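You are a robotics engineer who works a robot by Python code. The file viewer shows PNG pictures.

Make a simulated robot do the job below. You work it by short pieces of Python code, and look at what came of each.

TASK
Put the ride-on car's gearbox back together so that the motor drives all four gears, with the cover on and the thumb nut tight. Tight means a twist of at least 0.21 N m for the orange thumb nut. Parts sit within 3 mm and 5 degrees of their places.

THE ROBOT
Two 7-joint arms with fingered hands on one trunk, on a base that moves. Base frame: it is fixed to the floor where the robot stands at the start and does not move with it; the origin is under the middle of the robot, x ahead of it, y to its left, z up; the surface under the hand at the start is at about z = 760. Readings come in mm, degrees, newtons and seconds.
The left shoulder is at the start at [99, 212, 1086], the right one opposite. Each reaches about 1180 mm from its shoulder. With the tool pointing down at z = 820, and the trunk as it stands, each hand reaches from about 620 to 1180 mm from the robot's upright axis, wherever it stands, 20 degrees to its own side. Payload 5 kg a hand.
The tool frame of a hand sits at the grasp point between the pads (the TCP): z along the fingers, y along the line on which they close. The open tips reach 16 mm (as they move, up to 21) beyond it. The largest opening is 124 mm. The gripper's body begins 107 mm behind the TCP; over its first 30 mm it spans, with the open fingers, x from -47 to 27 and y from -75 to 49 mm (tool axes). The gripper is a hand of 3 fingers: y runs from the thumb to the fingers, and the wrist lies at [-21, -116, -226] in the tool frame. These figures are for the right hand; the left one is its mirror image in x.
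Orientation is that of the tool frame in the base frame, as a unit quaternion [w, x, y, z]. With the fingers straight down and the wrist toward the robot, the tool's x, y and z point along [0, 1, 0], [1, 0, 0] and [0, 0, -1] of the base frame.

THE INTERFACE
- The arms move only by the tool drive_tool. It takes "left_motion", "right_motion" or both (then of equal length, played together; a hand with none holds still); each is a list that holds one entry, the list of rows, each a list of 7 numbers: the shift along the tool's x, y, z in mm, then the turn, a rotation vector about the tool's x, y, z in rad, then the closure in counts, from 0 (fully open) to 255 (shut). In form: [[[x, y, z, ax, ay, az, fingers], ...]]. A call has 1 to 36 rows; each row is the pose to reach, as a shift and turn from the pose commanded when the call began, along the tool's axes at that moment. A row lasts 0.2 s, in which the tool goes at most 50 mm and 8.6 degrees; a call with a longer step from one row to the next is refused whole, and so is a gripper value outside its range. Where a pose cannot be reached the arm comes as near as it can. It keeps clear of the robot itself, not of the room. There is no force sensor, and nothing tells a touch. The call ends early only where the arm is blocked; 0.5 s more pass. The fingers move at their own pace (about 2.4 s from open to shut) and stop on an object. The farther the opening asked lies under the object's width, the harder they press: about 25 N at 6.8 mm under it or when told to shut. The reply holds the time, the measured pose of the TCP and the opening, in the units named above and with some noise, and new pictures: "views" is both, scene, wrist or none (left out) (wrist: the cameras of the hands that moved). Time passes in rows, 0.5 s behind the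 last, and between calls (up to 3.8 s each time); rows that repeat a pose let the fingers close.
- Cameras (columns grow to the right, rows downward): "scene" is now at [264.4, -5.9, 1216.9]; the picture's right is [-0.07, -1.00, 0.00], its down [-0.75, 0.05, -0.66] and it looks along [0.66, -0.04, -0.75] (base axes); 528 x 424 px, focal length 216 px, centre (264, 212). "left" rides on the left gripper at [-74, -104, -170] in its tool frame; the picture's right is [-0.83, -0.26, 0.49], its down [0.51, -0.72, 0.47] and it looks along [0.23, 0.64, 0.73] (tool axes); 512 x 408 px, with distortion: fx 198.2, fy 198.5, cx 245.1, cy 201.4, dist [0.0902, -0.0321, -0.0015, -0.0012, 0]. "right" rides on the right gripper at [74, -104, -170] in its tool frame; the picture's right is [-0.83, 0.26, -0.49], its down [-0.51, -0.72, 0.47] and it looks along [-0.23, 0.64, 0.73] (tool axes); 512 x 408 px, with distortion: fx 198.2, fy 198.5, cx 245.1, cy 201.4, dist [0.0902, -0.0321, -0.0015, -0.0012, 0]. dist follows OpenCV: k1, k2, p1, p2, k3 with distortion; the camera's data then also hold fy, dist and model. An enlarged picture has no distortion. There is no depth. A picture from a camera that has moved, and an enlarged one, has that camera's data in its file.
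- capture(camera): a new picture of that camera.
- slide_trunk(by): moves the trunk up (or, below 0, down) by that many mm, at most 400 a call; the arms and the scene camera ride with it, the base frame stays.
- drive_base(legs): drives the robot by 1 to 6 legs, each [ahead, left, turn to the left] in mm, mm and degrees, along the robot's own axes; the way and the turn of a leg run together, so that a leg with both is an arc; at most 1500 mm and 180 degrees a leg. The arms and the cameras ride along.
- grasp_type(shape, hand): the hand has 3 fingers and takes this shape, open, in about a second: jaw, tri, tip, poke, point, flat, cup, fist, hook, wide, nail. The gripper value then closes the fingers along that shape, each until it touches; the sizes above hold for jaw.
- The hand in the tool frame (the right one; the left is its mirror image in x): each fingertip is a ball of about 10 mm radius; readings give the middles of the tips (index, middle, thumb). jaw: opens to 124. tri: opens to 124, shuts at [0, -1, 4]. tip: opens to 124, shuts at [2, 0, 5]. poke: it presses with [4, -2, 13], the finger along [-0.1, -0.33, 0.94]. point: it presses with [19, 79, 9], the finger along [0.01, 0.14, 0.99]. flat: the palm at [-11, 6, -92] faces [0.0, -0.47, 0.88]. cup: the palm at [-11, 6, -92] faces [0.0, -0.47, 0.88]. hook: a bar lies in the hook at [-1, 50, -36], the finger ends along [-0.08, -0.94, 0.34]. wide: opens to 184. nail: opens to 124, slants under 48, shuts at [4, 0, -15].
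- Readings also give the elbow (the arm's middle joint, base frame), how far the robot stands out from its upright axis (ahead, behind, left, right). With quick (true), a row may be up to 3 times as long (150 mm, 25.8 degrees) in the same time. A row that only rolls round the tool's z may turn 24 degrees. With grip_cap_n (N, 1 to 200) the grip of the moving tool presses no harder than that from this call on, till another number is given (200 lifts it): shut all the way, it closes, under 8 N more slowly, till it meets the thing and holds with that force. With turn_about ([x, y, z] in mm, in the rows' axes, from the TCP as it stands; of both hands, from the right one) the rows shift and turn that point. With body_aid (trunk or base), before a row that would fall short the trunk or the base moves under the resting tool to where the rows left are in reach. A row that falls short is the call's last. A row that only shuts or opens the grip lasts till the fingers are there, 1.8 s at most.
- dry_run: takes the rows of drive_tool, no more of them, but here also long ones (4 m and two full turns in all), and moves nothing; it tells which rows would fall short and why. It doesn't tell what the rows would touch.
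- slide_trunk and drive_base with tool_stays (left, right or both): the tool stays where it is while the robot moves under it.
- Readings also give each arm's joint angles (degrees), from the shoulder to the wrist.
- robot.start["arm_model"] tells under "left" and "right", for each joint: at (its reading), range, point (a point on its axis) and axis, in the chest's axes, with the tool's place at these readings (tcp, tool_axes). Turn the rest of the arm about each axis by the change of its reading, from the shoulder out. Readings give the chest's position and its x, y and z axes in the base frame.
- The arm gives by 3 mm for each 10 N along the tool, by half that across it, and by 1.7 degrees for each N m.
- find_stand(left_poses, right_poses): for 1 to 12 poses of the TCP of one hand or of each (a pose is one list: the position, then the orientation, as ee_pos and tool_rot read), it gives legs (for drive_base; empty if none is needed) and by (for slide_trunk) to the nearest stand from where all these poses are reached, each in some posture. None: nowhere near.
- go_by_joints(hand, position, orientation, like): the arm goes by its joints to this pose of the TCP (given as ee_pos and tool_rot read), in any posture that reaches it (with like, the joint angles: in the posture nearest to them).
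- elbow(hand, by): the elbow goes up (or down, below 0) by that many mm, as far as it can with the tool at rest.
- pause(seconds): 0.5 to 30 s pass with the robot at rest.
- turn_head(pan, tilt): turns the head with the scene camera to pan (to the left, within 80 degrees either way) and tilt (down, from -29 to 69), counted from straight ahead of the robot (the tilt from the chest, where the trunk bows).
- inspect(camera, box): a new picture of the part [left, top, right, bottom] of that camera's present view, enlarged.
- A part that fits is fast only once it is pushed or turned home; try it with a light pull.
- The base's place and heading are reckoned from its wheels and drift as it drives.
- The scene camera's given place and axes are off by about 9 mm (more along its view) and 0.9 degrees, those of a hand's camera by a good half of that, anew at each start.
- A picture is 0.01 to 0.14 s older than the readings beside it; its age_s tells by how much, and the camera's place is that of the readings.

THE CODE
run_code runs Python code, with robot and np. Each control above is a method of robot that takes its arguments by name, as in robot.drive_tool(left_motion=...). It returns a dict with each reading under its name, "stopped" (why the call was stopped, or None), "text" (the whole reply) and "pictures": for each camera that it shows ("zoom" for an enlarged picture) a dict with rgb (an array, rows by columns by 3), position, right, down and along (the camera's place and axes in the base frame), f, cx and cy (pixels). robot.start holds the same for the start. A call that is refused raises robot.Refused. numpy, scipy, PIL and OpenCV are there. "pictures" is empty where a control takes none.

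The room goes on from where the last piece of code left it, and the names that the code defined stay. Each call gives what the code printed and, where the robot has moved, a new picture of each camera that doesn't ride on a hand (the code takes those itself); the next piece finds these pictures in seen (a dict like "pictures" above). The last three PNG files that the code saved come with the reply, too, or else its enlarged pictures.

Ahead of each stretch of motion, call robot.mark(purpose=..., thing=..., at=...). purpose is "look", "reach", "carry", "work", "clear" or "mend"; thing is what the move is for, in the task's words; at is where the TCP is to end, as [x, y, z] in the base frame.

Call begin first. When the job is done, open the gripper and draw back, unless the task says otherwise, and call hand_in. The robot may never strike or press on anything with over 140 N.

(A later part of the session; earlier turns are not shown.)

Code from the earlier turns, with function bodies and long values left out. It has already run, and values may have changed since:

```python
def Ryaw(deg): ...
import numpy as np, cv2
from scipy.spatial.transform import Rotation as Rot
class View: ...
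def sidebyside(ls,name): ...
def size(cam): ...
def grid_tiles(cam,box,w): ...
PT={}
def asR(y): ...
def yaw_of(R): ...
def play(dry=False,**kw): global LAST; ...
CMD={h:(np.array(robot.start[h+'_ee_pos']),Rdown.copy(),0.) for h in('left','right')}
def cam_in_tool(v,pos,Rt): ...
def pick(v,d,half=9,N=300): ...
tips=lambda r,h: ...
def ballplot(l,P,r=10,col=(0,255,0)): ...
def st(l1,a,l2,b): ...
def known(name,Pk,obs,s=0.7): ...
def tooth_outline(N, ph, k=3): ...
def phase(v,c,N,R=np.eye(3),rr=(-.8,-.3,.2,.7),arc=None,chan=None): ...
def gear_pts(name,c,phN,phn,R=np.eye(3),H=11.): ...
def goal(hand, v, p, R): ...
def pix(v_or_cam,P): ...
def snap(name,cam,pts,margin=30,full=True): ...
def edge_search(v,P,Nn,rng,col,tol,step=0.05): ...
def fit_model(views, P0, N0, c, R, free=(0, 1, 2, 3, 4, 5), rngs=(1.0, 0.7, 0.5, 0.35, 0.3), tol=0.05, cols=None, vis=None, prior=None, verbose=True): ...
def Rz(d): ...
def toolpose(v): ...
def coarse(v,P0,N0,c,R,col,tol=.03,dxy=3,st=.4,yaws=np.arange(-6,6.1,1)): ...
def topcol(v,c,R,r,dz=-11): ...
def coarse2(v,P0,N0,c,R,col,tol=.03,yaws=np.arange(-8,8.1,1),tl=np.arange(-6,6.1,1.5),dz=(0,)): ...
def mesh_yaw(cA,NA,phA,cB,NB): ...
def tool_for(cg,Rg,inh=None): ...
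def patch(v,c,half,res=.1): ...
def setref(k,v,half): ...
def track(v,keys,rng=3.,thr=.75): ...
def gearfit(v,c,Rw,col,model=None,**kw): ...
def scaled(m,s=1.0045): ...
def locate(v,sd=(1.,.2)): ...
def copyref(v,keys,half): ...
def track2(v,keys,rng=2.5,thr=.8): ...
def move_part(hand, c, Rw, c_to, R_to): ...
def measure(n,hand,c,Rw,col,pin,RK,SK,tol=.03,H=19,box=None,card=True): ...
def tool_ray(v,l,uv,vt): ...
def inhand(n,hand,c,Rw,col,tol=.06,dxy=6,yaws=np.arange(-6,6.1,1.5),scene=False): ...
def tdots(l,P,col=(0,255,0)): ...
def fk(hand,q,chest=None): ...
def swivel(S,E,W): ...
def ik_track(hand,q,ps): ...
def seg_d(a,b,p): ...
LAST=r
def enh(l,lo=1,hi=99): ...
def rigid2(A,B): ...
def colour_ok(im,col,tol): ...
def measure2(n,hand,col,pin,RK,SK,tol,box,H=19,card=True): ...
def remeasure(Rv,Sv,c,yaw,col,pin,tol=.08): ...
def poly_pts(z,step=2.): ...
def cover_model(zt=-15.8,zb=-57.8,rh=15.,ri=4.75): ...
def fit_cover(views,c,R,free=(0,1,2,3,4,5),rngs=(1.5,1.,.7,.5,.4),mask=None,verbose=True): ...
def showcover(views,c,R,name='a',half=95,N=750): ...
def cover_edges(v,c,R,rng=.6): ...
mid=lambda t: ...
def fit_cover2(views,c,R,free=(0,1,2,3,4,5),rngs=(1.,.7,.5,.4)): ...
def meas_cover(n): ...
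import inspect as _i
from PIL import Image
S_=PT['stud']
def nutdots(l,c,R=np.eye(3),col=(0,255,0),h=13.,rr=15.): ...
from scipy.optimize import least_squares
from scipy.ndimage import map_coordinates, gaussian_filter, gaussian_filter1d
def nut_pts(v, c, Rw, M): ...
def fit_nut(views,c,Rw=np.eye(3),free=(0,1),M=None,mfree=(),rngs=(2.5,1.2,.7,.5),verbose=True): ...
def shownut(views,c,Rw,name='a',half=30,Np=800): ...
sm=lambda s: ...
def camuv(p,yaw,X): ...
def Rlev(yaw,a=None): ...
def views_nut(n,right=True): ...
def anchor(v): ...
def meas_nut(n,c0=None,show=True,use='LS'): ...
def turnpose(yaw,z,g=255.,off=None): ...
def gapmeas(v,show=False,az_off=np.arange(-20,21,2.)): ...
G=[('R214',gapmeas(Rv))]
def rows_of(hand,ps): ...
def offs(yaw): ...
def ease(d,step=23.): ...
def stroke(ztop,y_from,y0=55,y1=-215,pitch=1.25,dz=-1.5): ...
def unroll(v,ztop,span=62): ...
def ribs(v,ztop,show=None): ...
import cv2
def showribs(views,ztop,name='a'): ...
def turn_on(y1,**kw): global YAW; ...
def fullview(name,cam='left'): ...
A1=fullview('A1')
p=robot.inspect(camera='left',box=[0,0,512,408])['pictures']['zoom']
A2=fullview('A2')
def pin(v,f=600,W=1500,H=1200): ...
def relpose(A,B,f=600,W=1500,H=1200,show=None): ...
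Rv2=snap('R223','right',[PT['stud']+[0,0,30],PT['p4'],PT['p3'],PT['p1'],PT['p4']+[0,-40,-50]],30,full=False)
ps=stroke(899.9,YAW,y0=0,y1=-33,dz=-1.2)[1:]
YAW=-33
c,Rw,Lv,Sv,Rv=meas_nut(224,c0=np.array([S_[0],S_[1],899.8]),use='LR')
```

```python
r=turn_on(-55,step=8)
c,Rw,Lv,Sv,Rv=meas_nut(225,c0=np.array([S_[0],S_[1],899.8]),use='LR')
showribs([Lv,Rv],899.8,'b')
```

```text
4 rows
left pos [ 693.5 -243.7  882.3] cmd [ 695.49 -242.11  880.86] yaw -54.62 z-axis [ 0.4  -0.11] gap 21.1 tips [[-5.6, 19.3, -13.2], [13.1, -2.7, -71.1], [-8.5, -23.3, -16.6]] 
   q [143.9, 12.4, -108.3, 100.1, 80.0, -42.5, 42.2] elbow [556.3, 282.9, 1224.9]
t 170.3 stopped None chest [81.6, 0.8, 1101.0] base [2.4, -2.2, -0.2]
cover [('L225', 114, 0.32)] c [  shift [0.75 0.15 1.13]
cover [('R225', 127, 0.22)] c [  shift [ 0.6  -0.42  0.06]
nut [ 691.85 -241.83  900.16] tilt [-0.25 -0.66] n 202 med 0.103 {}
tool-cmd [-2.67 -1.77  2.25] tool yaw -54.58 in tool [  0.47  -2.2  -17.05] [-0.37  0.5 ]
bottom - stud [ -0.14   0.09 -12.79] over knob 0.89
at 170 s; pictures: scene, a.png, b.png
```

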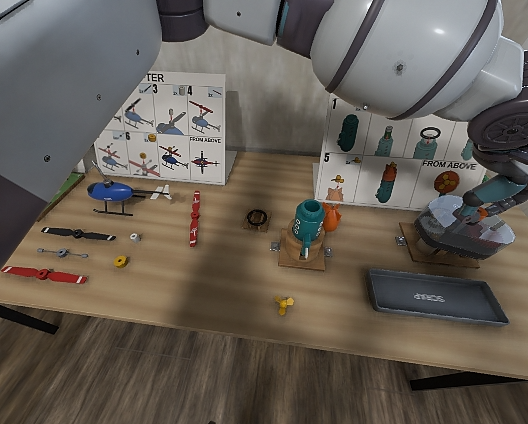

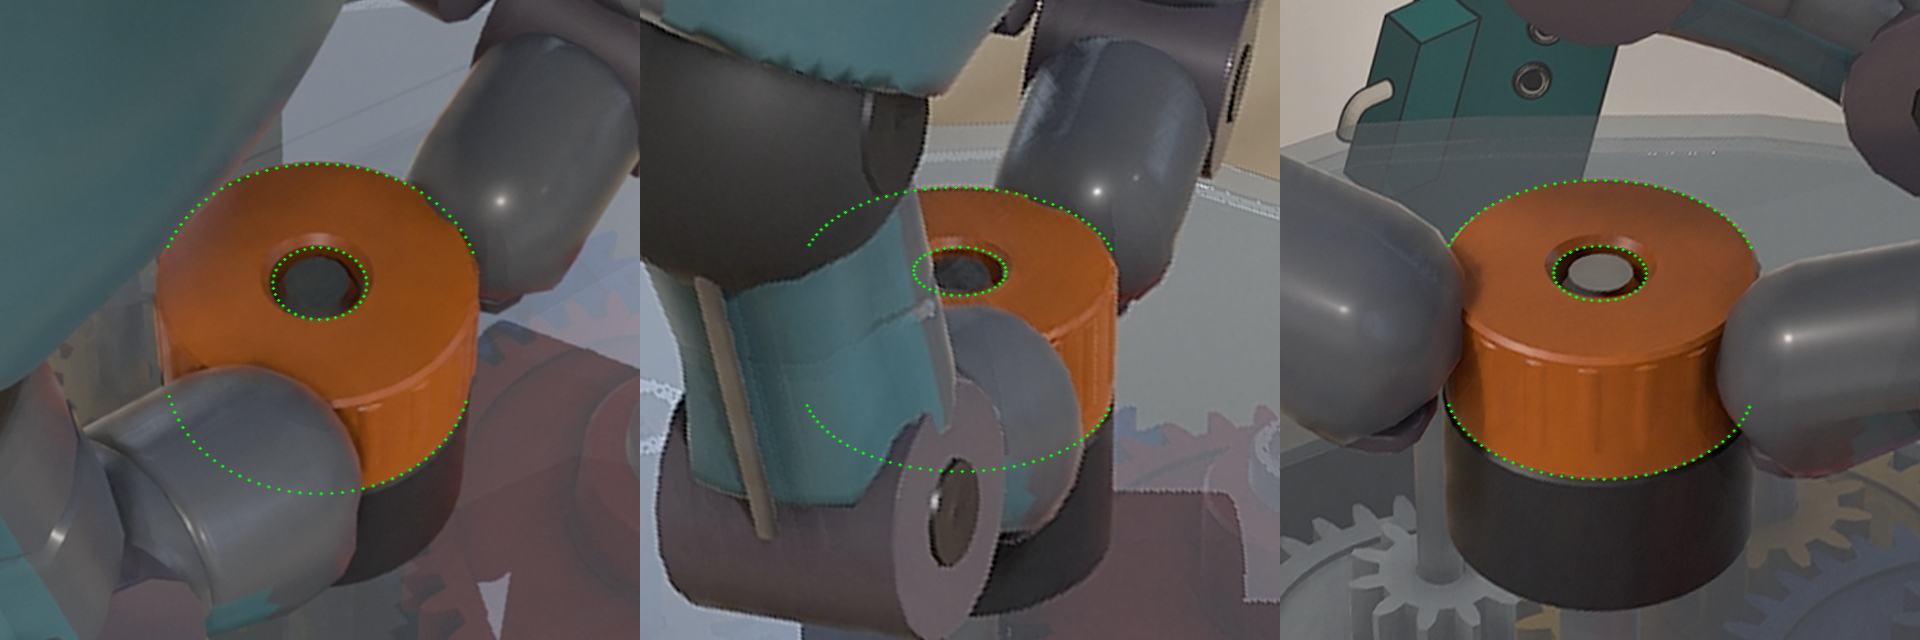

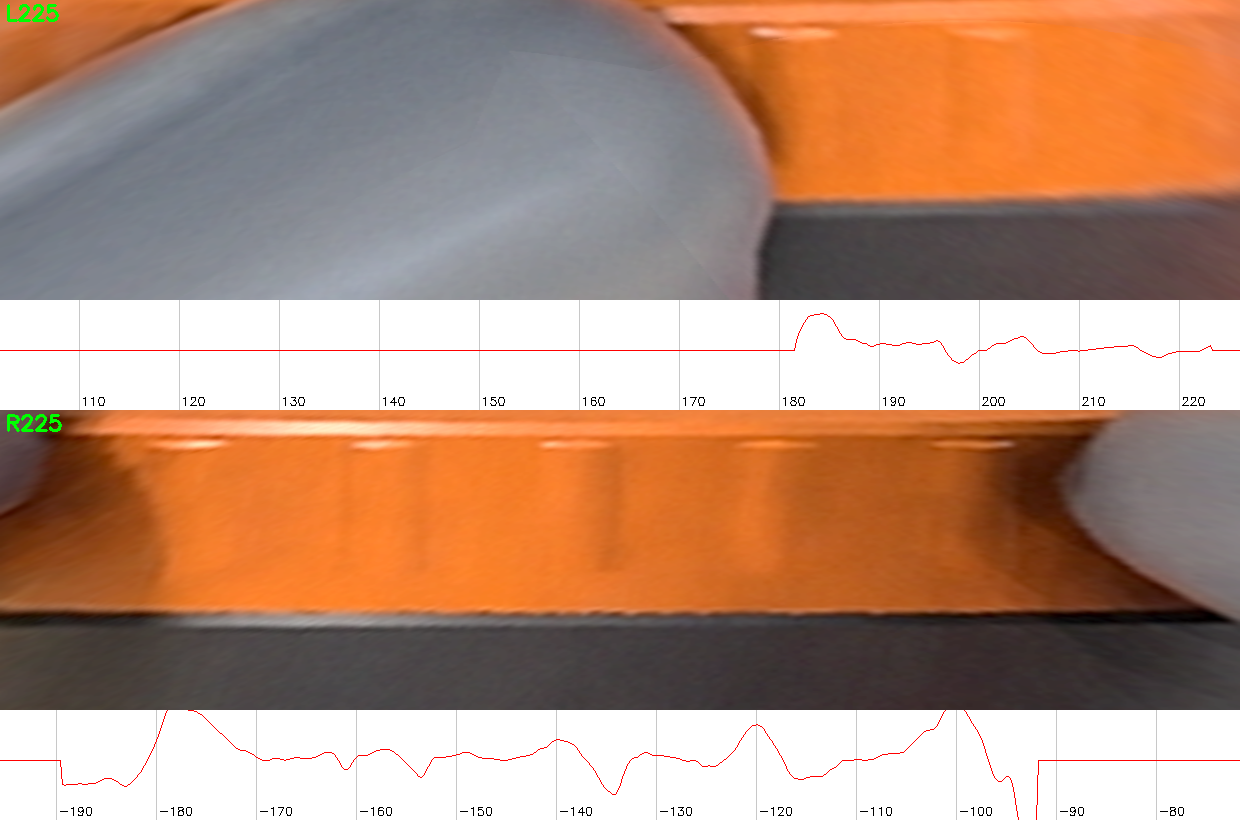

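```python
B1=fullview('B1')
r=play(left=[(CMD['left'][0],CMD['left'][1],168.)])
B2=fullview('B2')
x=relpose(B1,B2,show='a')
Rv2=snap('R226','right',[PT['stud']+[0,0,30],PT['p4'],PT['p3'],PT['p1'],PT['p4']+[0,-40,-50]],30,full=False); anchor(Rv2); anchor(B2)
showribs([B2,Rv2],899.8,'b')
pt,Rt=toolpose(B2); print(pt-CMD['left'][0],yaw_of(Rt),Rt.T@([S_[0],S_[1],899.9]-pt))
```

```text
1 rows
left pos [ 696.5 -241.8  879.5] cmd [ 695.49 -242.11  880.86] yaw -54.72 z-axis [ 0.32 -0.26] gap 42.9 tips [[-2.9, 31.7, -14.3], [13.0, -3.5, -58.1], [-2.8, -31.5, -15.6]] 
   q [143.6, 12.7, -108.3, 99.9, 80.3, -42.2, 41.3] elbow [552.3, 282.5, 1221.3]
t 171.9 stopped None chest [82.9, -0.5, 1101.1] base [2.5, -2.1, -0.2]
n 157 med px 0.24 shift [ 3.06  1.9  -1.2 ] turn deg [-0.2   0.07 -0.31]
cover [('R226', 121, 0.2)] c [ 6 shift [ 0.71  1.5  -0.3 ]
cover [('B2', 108, 0.29)] c [ 69 shift [ 0.35 -0.45  1.5 ]
[0.46 0.16 1.26] -54.735096299477014 [ -3.08  -2.34 -17.79]
at 172 s; pictures: scene, a.png, b.png
```

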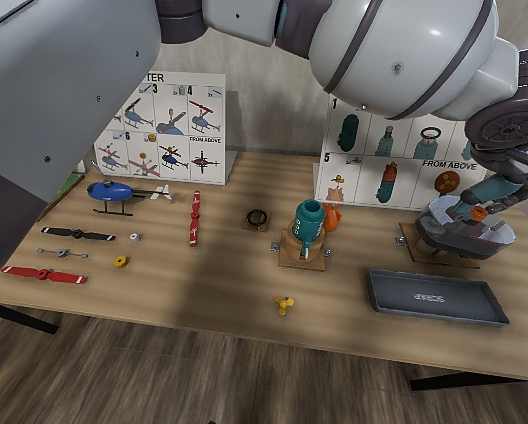

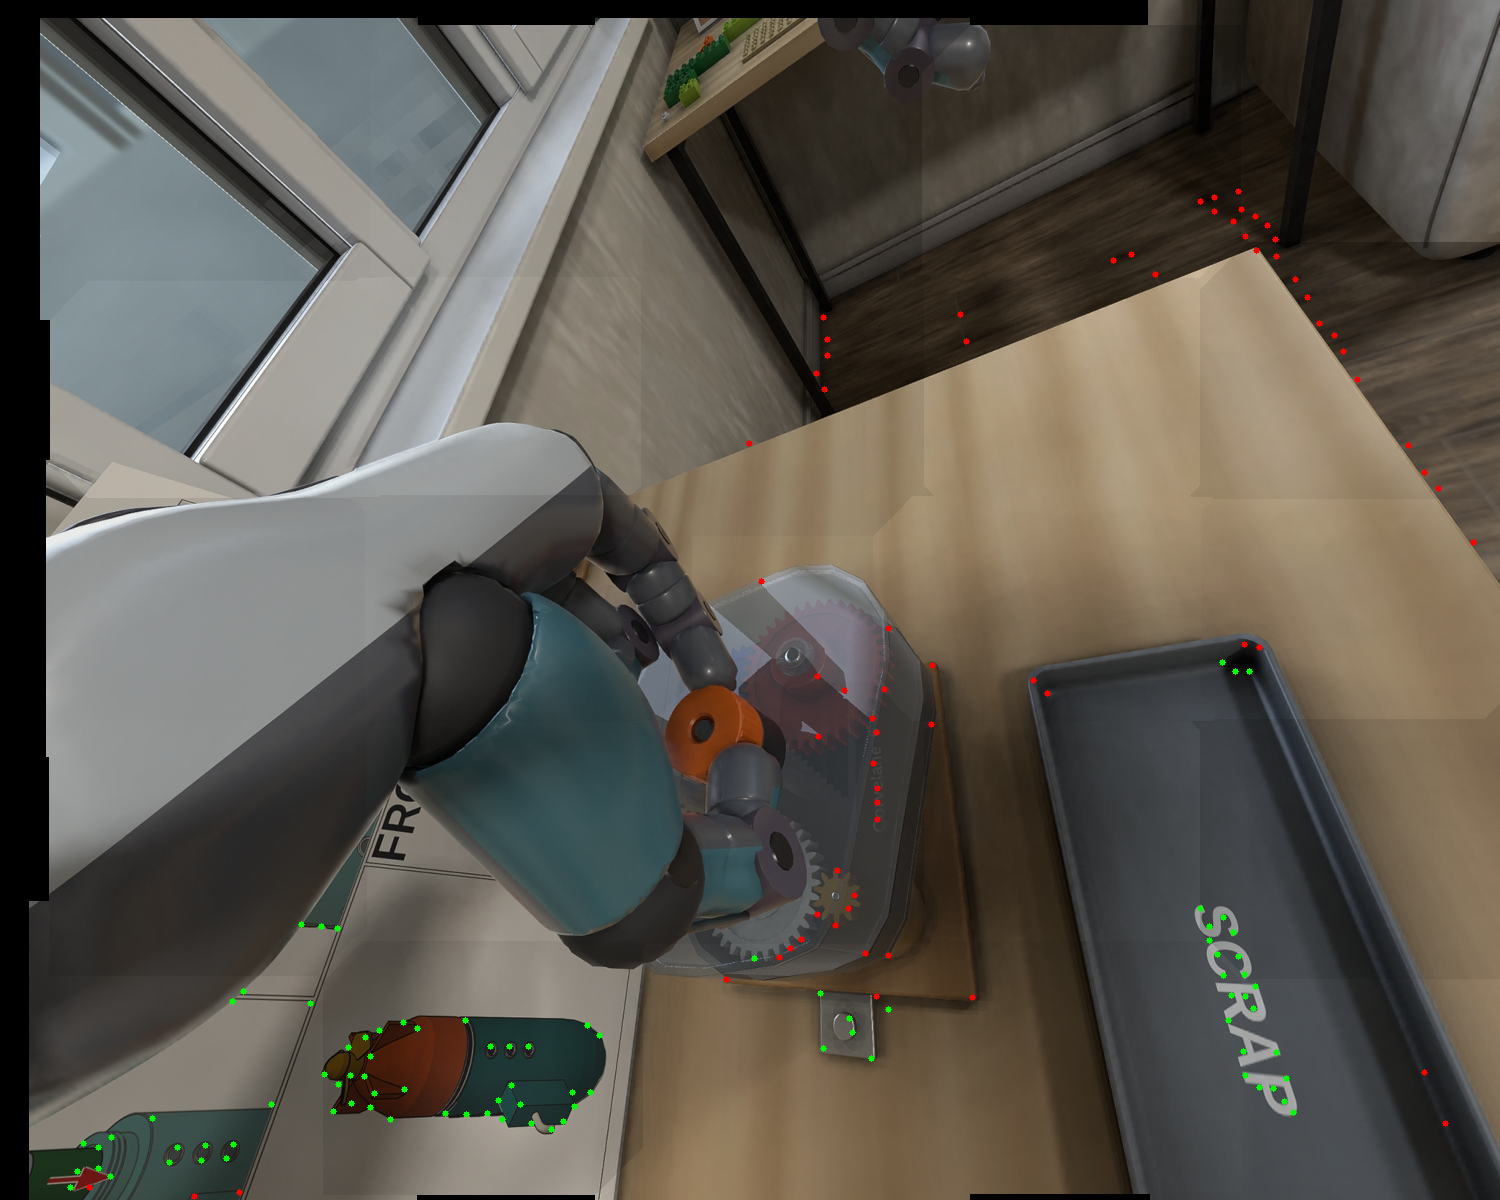

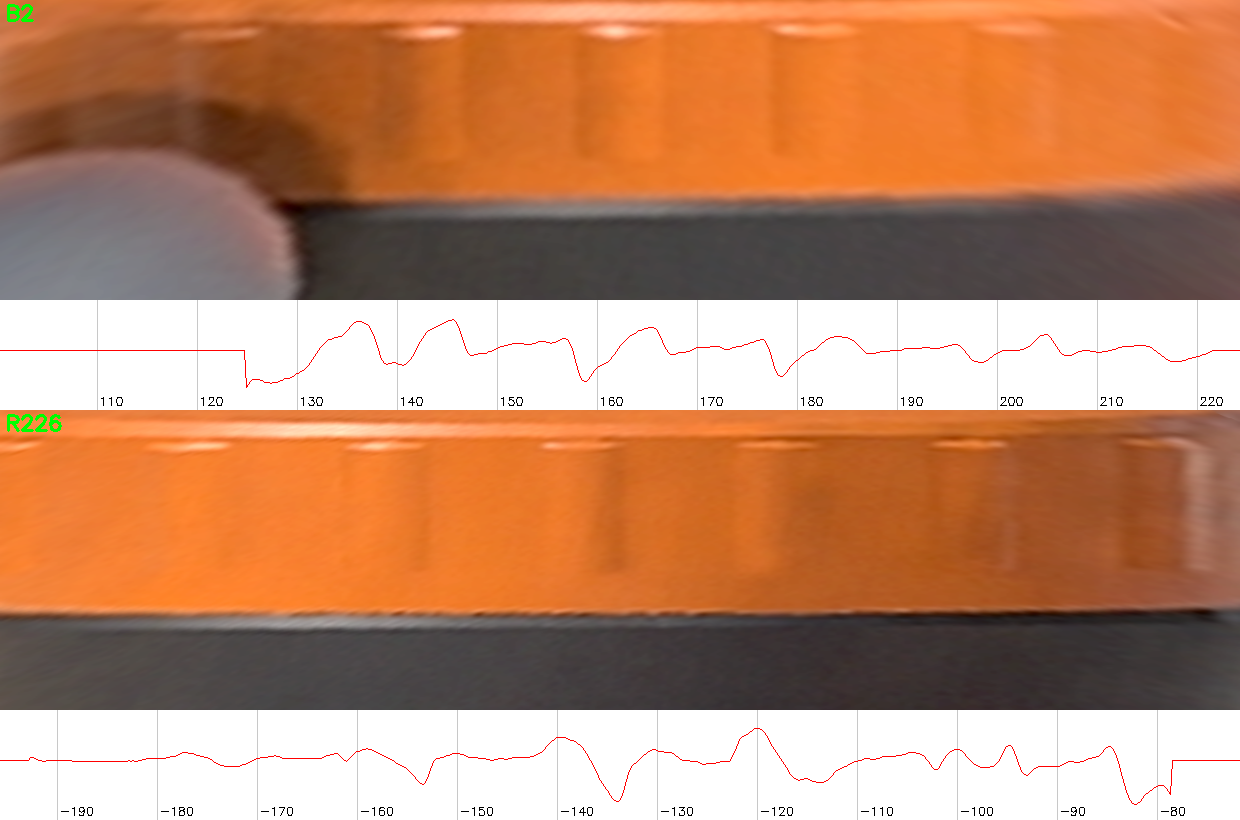

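```python
robot.mark(purpose='reach',thing='orange thumb nut',at=[692.,-242.,900.])
pc,Rc,_=CMD['left']
top=np.array([S_[0],S_[1]-.8,920.])
ps=[(pc+(top-pc)*[s*s,s*s,s],Ryaw(y),168.) for s,y in ((.2,-52),(.45,-45),(.7,-37),(.9,-29),(1,-22))]
r=play(left=ps)
r=robot.grasp_type(shape='tri',hand='left'); LAST={k:v for k,v in r.items()}
print(r['left_fingertips'],r['left_finger_gap'],r['left_ee_pos'],r['stopped'])
CMD['left']=(CMD['left'][0],CMD['left'][1],0.)
r=play(left=[(top,Ryaw(-14),80.),(top+[0,0,-2],Ryaw(-7),160.),(top+[0,0,-4],Ryaw(0),160.),(top+[0,0,-4],Ryaw(0),160.)])
Lv,Sv,Rv=views_nut(227); anchor(Lv); anchor(Rv)
sidebyside([v.look(S_+[0,0,5],55,640).gain(.8) for v in (Lv,Sv,Rv)],'a')
```

```text
5 rows
left pos [ 692.1 -241.4  919.2] cmd [ 692.06 -242.57  920.  ] yaw -21.60 z-axis [-0.19 -0.13] gap 42.6 tips [[-2.9, 31.7, -14.3], [13.0, -4.8, -57.5], [-2.8, -31.5, -15.6]] 
   q [148.5, 8.5, -106.1, 102.6, 71.3, -62.8, 81.1] elbow [548.5, 249.5, 1255.9]
t 173.4 stopped None chest [83.1, -0.3, 1095.9] base [2.4, -2.1, -0.2]
[[-10.6, 66.7, 4.4], [13.1, 64.2, 6.2], [-1.0, -71.0, 3.3]] 113.1 [692.0, -241.6, 919.1] None
4 rows
left pos [ 693.6 -240.5  914.5] cmd [ 692.06 -242.57  916.  ] yaw 0.16 z-axis [ 0.08 -0.24] gap 56.0 tips [[-12.0, 37.2, 5.1], [11.9, 35.9, 4.9], [0.1, -38.4, 4.4]] 
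   q [146.3, 4.0, -104.1, 100.1, 70.5, -78.5, 100.3] elbow [551.6, 211.6, 1244.8]
t 175.7 stopped None chest [81.7, 0.6, 1098.7] base [2.5, -2.1, -0.2]
cover [('L227', 126, 0.21)] c [  shift [-0.17 -0.52  0.86]
cover [('R227', 127, 0.22)] c [  shift [0.25 0.99 0.67]
at 176 s; pictures: scene, a.png
```

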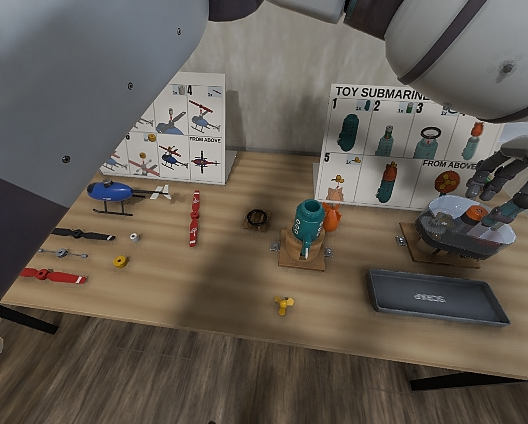

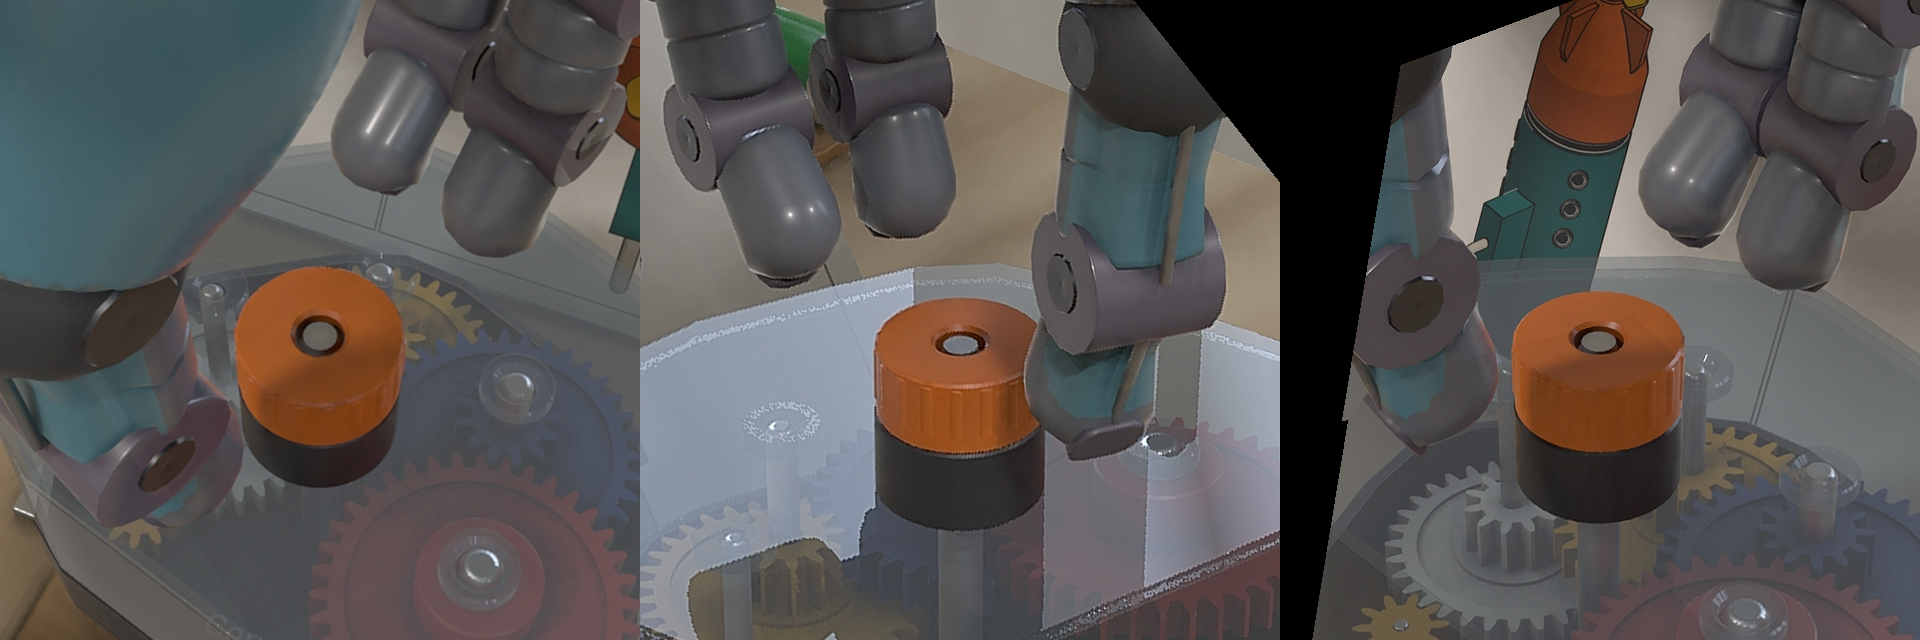

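```python
pt,Rt=toolpose(Lv); o=pt-CMD['left'][0]; print(o)
INN=np.array([0.,.7,0])
OFF=np.array([o[0]*.6,o[1]*.6+.4,0])
g=turnpose(0,899.8,160,OFF); p0=CMD['left'][0]
ps=[(p0+(g[0]-p0)*[min(1,2*s),min(1,2*s),s],g[1],c_) for s,c_ in ((.4,170.),(.8,178.),(1,182.))]+[(g[0],g[1],255.),(g[0],g[1],255.)]
r=play(left=ps,grip_cap_n=30); YAW=0
Lv,Sv,Rv=views_nut(228); anchor(Lv); anchor(Rv); pt,Rt=toolpose(Lv); print(pt-CMD['left'][0],yaw_of(Rt),Rt.T@([S_[0],S_[1],899.9]-pt))
sidebyside([v.look(S_+[0,0,-5],40,640).gain(.8) for v in (Lv,Sv,Rv)],'a'); showribs([Lv,Rv],899.8,'b')
C0=fullview('C0')
```

```text
[0.8 0.9 1.1]
5 rows
left pos [ 692.  -242.   900.1] cmd [ 690.88 -242.71  899.8 ] yaw 0.08 z-axis [ 0.08 -0.08] gap 19.1 tips [[-12.0, 15.4, 4.5], [13.5, 15.0, 2.9], [0.8, -17.5, 2.4]] 
   q [145.2, 3.8, -104.7, 100.5, 69.1, -78.3, 101.3] elbow [556.0, 208.4, 1236.0]
t 178.8 stopped None chest [81.4, 0.4, 1098.7] base [2.5, -2.1, -0.2]
cover [('L228', 118, 0.24)] c [  shift [ 0.82 -1.86  0.94]
cover [('R228', 134, 0.17)] c [  shift [ 0.63  1.35 -0.21]
[-0.54  1.11  1.96] -0.04030466948948225 [-0.17  1.72  1.86]
at 179 s; pictures: scene, a.png, b.png
```

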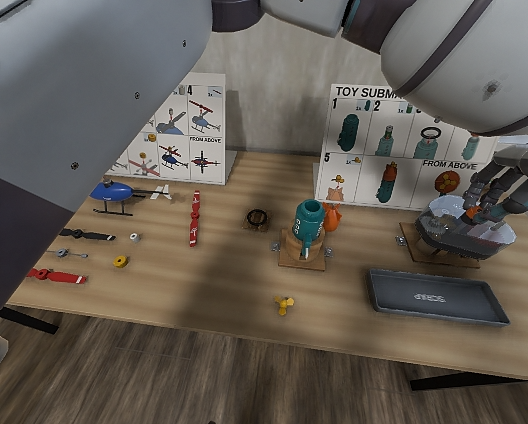

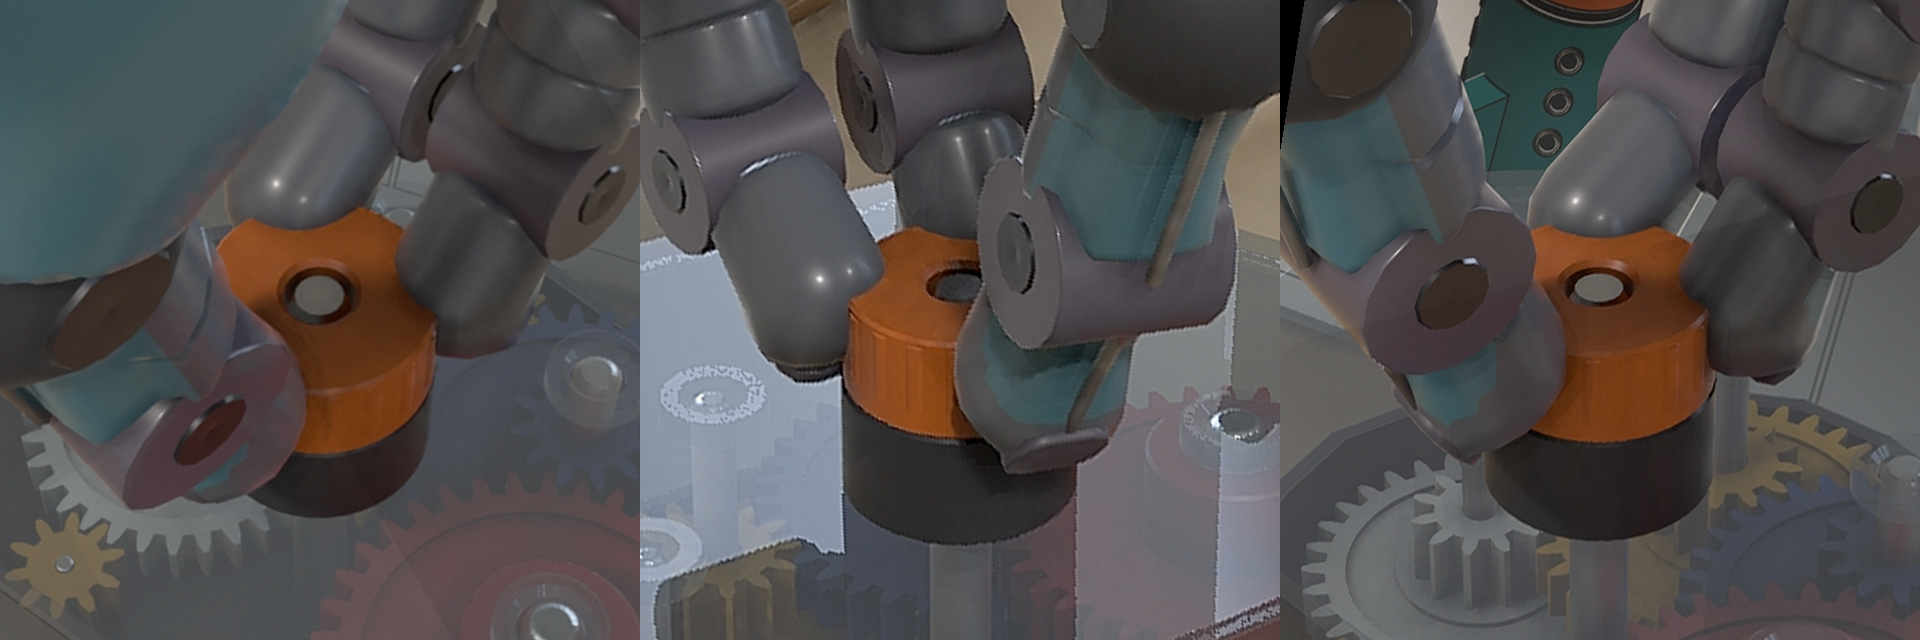

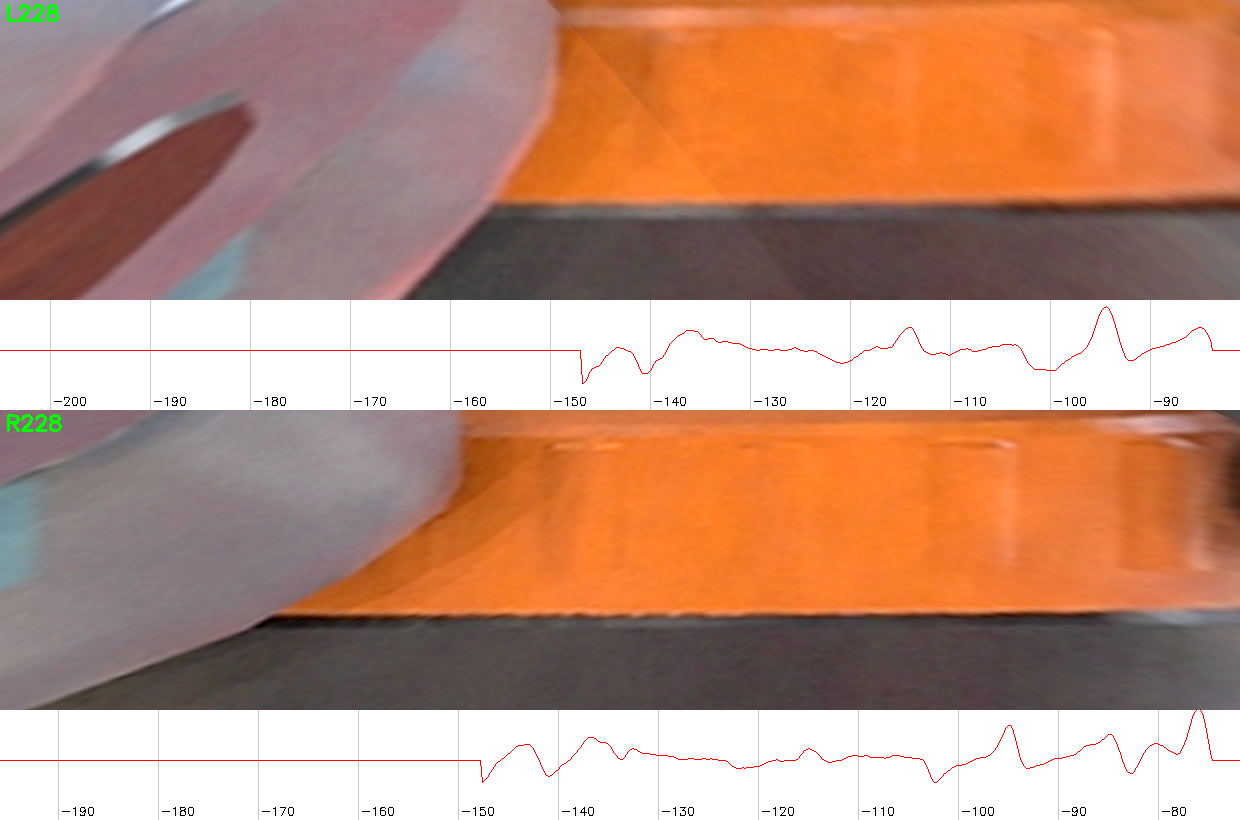

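```python
robot.mark(purpose='work',thing='orange thumb nut',at=[691.,-242.,900.])
INN=np.array([0.,1.2,0]); OFF=np.array([S_[0],S_[1],0])-Ryaw(0)@INN-CMD['left'][0]*[1,1,0]; print(OFF)
z=899.5
r=play(left=[turnpose(y,z,255,OFF) for y in (-5,-11,-17,-22)]); YAW=-22
def look_t(n):
    Lv,Sv,Rv=views_nut(n); anchor(Lv); anchor(Rv); pt,Rt=toolpose(Lv); print('tool-cmd',pt-CMD['left'][0],'yaw',yaw_of(Rt),'nut in tool',Rt.T@([S_[0],S_[1],899.9]-pt))
    sidebyside([v.look(S_+[0,0,-5],40,640).gain(.8) for v in (Lv,Sv,Rv)],'a'); showribs([Lv,Rv],899.8,'b'); return Lv,Sv,Rv
Lv,Sv,Rv=look_t(229)
```

```text
[-0.02  0.94  0.  ]
4 rows
left pos [ 691.6 -238.5  900.6] cmd [ 690.96 -242.26  899.5 ] yaw -21.60 z-axis [ 0.16 -0.03] gap 14.2 tips [[-11.6, 15.4, 5.5], [13.8, 11.5, 3.0], [-5.2, -17.1, 3.3]] 
   q [144.4, 8.9, -104.6, 103.1, 67.4, -65.1, 81.8] elbow [552.8, 250.8, 1230.3]
t 180.2 stopped None chest [82.9, -0.9, 1099.3] base [2.5, -2.1, -0.2]
cover [('L229', 119, 0.27)] c [  shift [0.57 1.03 0.55]
cover [('R229', 131, 0.15)] c [  shift [0.55 1.17 0.02]
tool-cmd [0.08 2.96 2.56] yaw -21.578488241955448 nut in tool [-1.92  1.85  2.16]
at 180 s; pictures: scene, a.png, b.png
```

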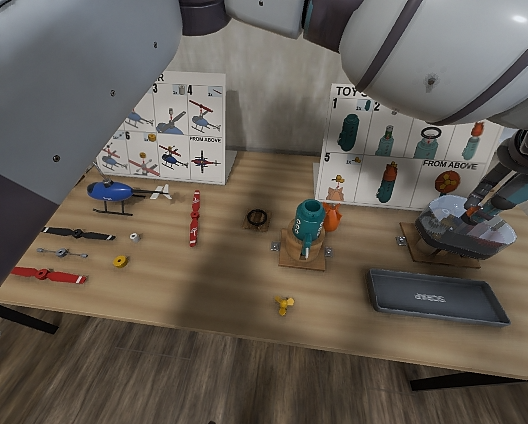

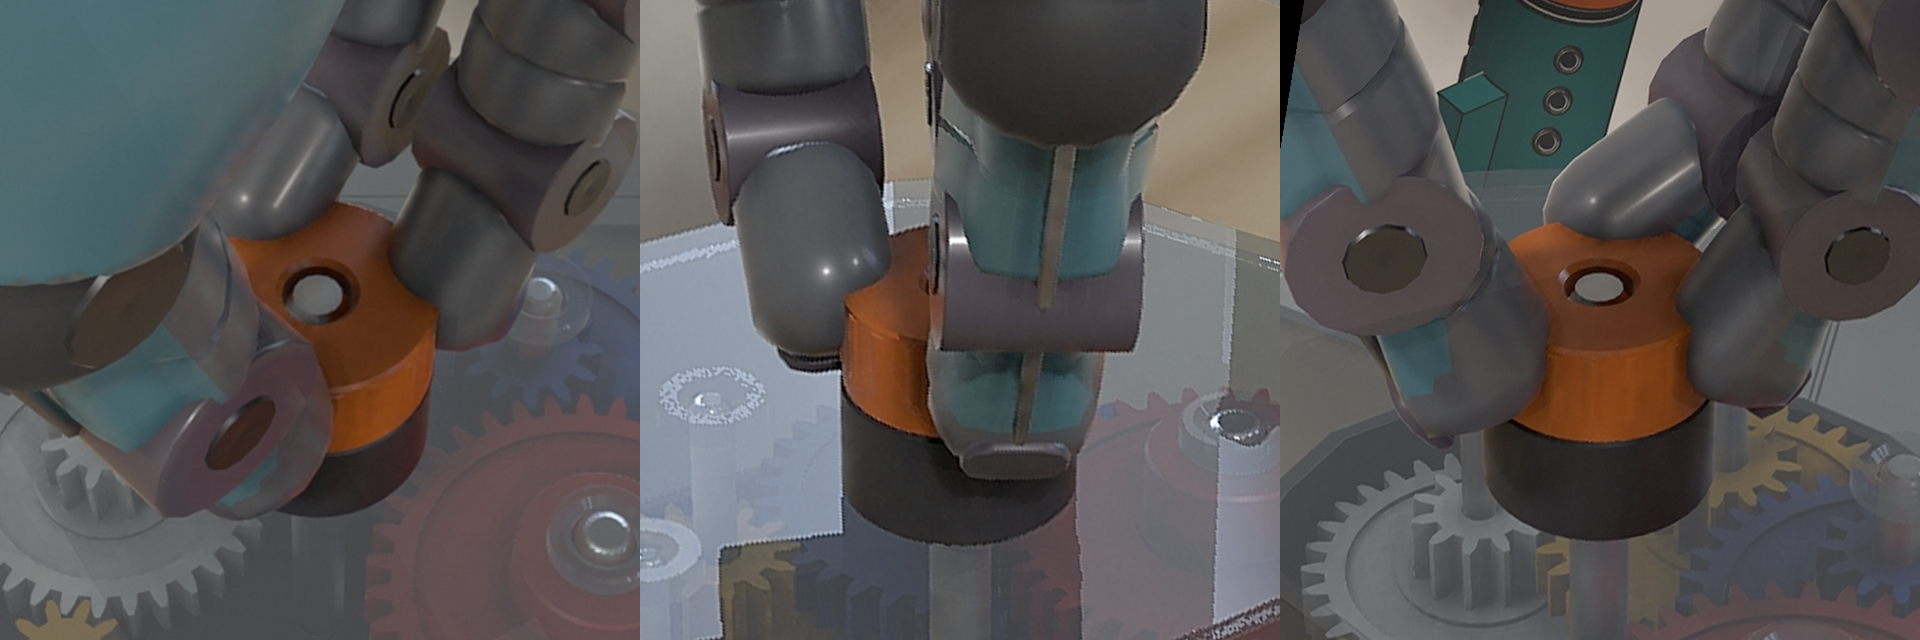

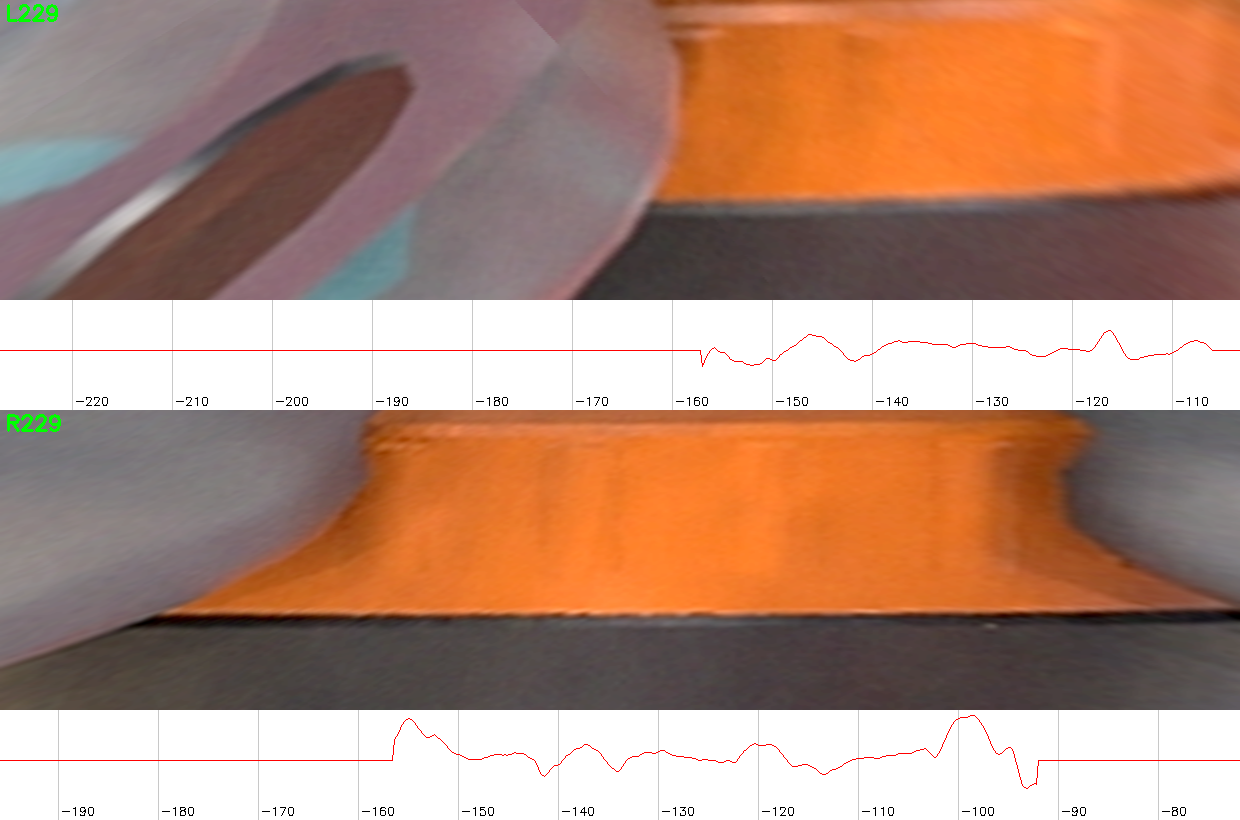

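```python
z=899.0
r=play(left=[turnpose(y,z,255,OFF) for y in (-27,-32,-37)]); YAW=-37
Lv,Sv,Rv=look_t(230)
```

```text
3 rows
left pos [ 697.9 -235.2  901.2] cmd [ 691.12 -241.98  899.  ] yaw -36.51 z-axis [ 0.41 -0.05] gap 7.4 tips [[-14.1, 16.9, 6.2], [13.1, 1.9, 0.3], [8.2, -8.6, -0.1]] 
   q [144.0, 12.3, -103.9, 102.8, 70.7, -56.1, 64.3] elbow [555.2, 280.3, 1216.3]
t 181.3 stopped None chest [84.5, 1.4, 1093.9] base [2.7, -2.1, -0.2]
cover [('L230', 123, 0.27)] c [  shift [-0.14 -1.33  0.55]
cover [('R230', 137, 0.19)] c [  shift [-0.86  0.82 -0.82]
tool-cmd [5.75 7.09 3.62] yaw -36.60583218528288 nut in tool [-8.39  0.22  2.71]
at 181 s; pictures: scene, a.png, b.png
```

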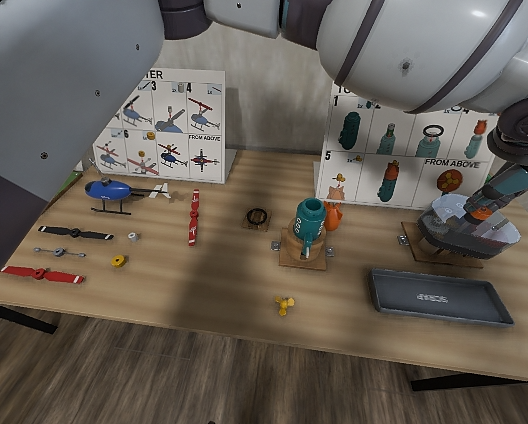

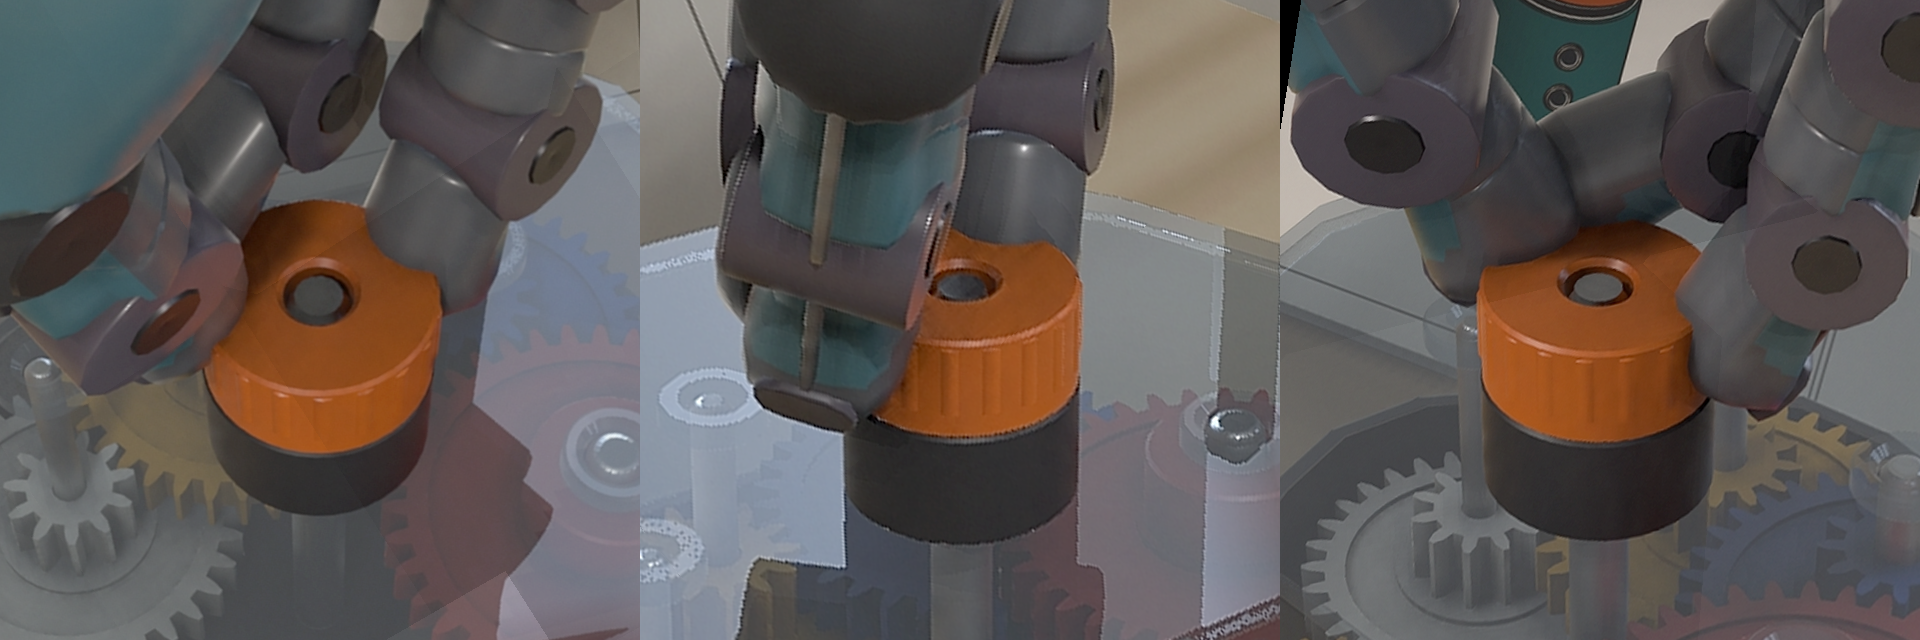

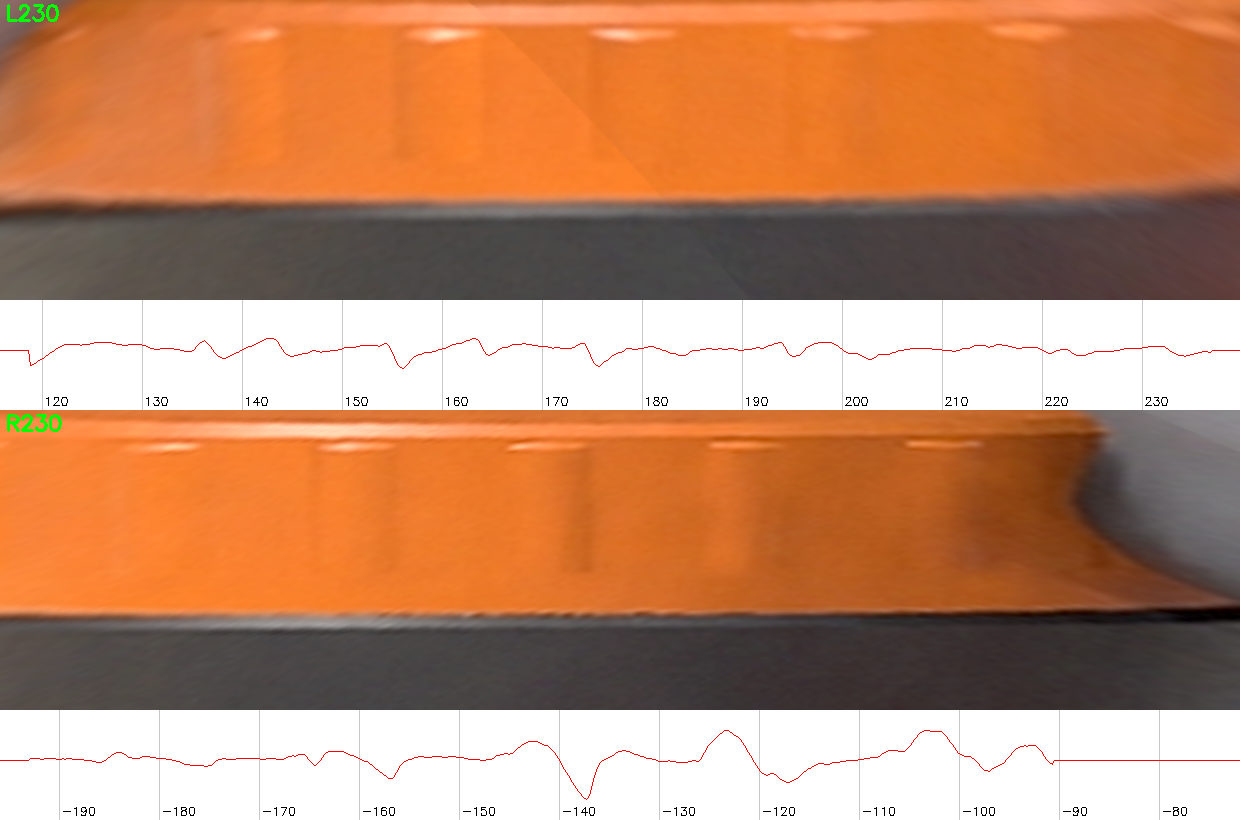

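```python
D1=fullview('D1')
r=play(left=[(CMD['left'][0],CMD['left'][1],160.)])
D2=fullview('D2')
def relpose2(A,B,f=600,W=1500,H=1200,show=None,x0=None):
    def g(v):
        I=pin(v); ok=I.sum(2)>0; L=np.log(I.sum(2)+15); L=gaussian_filter(L,1.2)-gaussian_filter(L,8)
        return np.clip(128+L*500,0,255).astype(np.uint8),cv2.erode(ok.astype(np.uint8),np.ones((51,51),np.uint8)),I
    a,ma,Ia=g(A); b,mb,_=g(B); m=ma*mb
    hand=np.array([[-20,150],[130,115],[200,125],[285,200],[285,300],[215,335],[160,320],[110,290],[-20,400]],float)
    cv2.fillPoly(m,[((hand-[245,201])/198*f+[W/2,H/2]).astype(np.int32)],0)
    q=cv2.goodFeaturesToTrack(a,900,.03,14,mask=m,blockSize=9); kw=dict(winSize=(31,31),maxLevel=3,criteria=(3,50,.002))
    q2,s,_=cv2.calcOpticalFlowPyrLK(a,b,q,None,**kw); q3,s2,_=cv2.calcOpticalFlowPyrLK(b,a,q2,None,**kw)
    ev=cv2.cornerEigenValsAndVecs(a,21,3)[q[:,0,1].astype(int),q[:,0,0].astype(int),:2]
    k=(s[:,0]==1)&(s2[:,0]==1)&(np.linalg.norm(q3-q,axis=2)[:,0]<.3)&(ev.min(1)/ev.max(1)>.15)
    q,q2=q[k,0],q2[k,0]; na=(q-[W/2,H/2])/f; nb=(q2-[W/2,H/2])/f
    p,Rc=A.pose(); D=np.c_[na,np.ones(len(na))]@Rc.T
    e=np.array([843-729,-335-71,0.]); e/=np.linalg.norm(e); nc=np.cross(e,[.55,0,1]); o=np.array([729,71,760.])
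    tc=((o-p)@nc)/(D@nc); Pc=p+D*tc[:,None]; card=(tc>0)&(Pc[:,2]>762)&(Pc[:,2]<1025)&((Pc-o)@e>0)&((Pc-o)@e<420)
    tz=lambda z:(z-p[2])/D[:,2]; tt=tz(760.3); Pt=p+D*tt[:,None]; tab=(tt>0)&(Pt[:,0]>390-.23*Pt[:,1])&(Pt[:,0]<1000)&(Pt[:,1]>-430)&(Pt[:,1]<600)&~card
    Pg=p+D*tz(845)[:,None]; gb=(tt>0)&(np.hypot(Pg[:,0]-700,Pg[:,1]+245)<85)
    L=np.linalg.norm(D,axis=1)
    t0=np.where(gb,tz(872),np.where(card,tc*.99,np.where(tab,tz(790),450/L))); t1=np.where(gb,tz(775),np.where(card,tc*1.01,np.where(tab,tz(758),3000/L)))
    P0=p+D*t0[:,None]; P1=p+D*t1[:,None]; pt,Rt=toolpose(A); ctr=pt
    def fn(x):
        dR=Rot.from_rotvec(np.radians(x[3:])).as_matrix(); p2=ctr+x[:3]+dR@(p-ctr); R2=dR@Rc
        X=(P0-p2)@R2; u0=X[:,:2]/X[:,2:]; X=(P1-p2)@R2; u1=X[:,:2]/X[:,2:]; d=u1-u0
        s=np.clip(((nb-u0)*d).sum(1)/((d*d).sum(1)+1e-14),0,1); return ((u0+d*s[:,None]-nb)*f).ravel()
    sol=least_squares(fn,np.full(6,1e-3) if x0 is None else x0,loss='soft_l1',f_scale=.5); sol=least_squares(fn,sol.x,loss='cauchy',f_scale=.15); e=np.linalg.norm(fn(sol.x).reshape(-1,2),axis=1)
    print('n',len(q),'med px %.2f'%np.median(e),'shift',np.round(sol.x[:3],2),'turn deg',np.round(sol.x[3:],3))
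    if show:
        I=np.clip(Ia,0,255).astype(np.uint8).copy()
        for (u,w),ee in zip(q,e): cv2.circle(I,(int(u),int(w)),3,(0,255,0) if ee<.4 else (255,0,0),-1)
        Image.fromarray(I).resize((1000,800)).save(show+'.png')
    return sol.x
relpose2(A1,A2); relpose2(B1,B2); relpose2(D1,D2,show='c')
Lv,Sv,Rv=look_t(231)
```

```text
1 rows
left pos [ 691.1 -241.1  898. ] cmd [ 691.12 -241.98  899.  ] yaw -36.92 z-axis [ 0.05 -0.1 ] gap 46.6 tips [[-11.9, 33.0, 5.8], [13.7, 32.9, 4.8], [-0.1, -34.3, 3.2]] 
   q [143.8, 11.8, -103.9, 103.0, 70.7, -56.0, 64.7] elbow [554.0, 275.3, 1217.4]
t 182.7 stopped None chest [84.1, -0.7, 1094.4] base [2.5, -2.1, -0.2]
n 317 med px 0.12 shift [ 0.36  1.7  -1.28] turn deg [ 0.07 -0.27 -0.04]
n 166 med px 0.07 shift [ 3.18  1.9  -1.05] turn deg [-0.23  0.12 -0.31]
n 63 med px 0.09 shift [-6.44 -6.07 -3.11] turn deg [ 0.04  0.28 -0.31]
cover [('L231', 131, 0.21)] c [  shift [-0.18  0.42  0.23]
cover [('R231', 146, 0.22)] c [  shift [ 0.65 -0.05 -0.65]
tool-cmd [-0.91  1.05  0.75] yaw -37.00077676613058 nut in tool [ 0.45  1.97 -0.16]
at 183 s; pictures: scene, c.png, a.png, b.png
```

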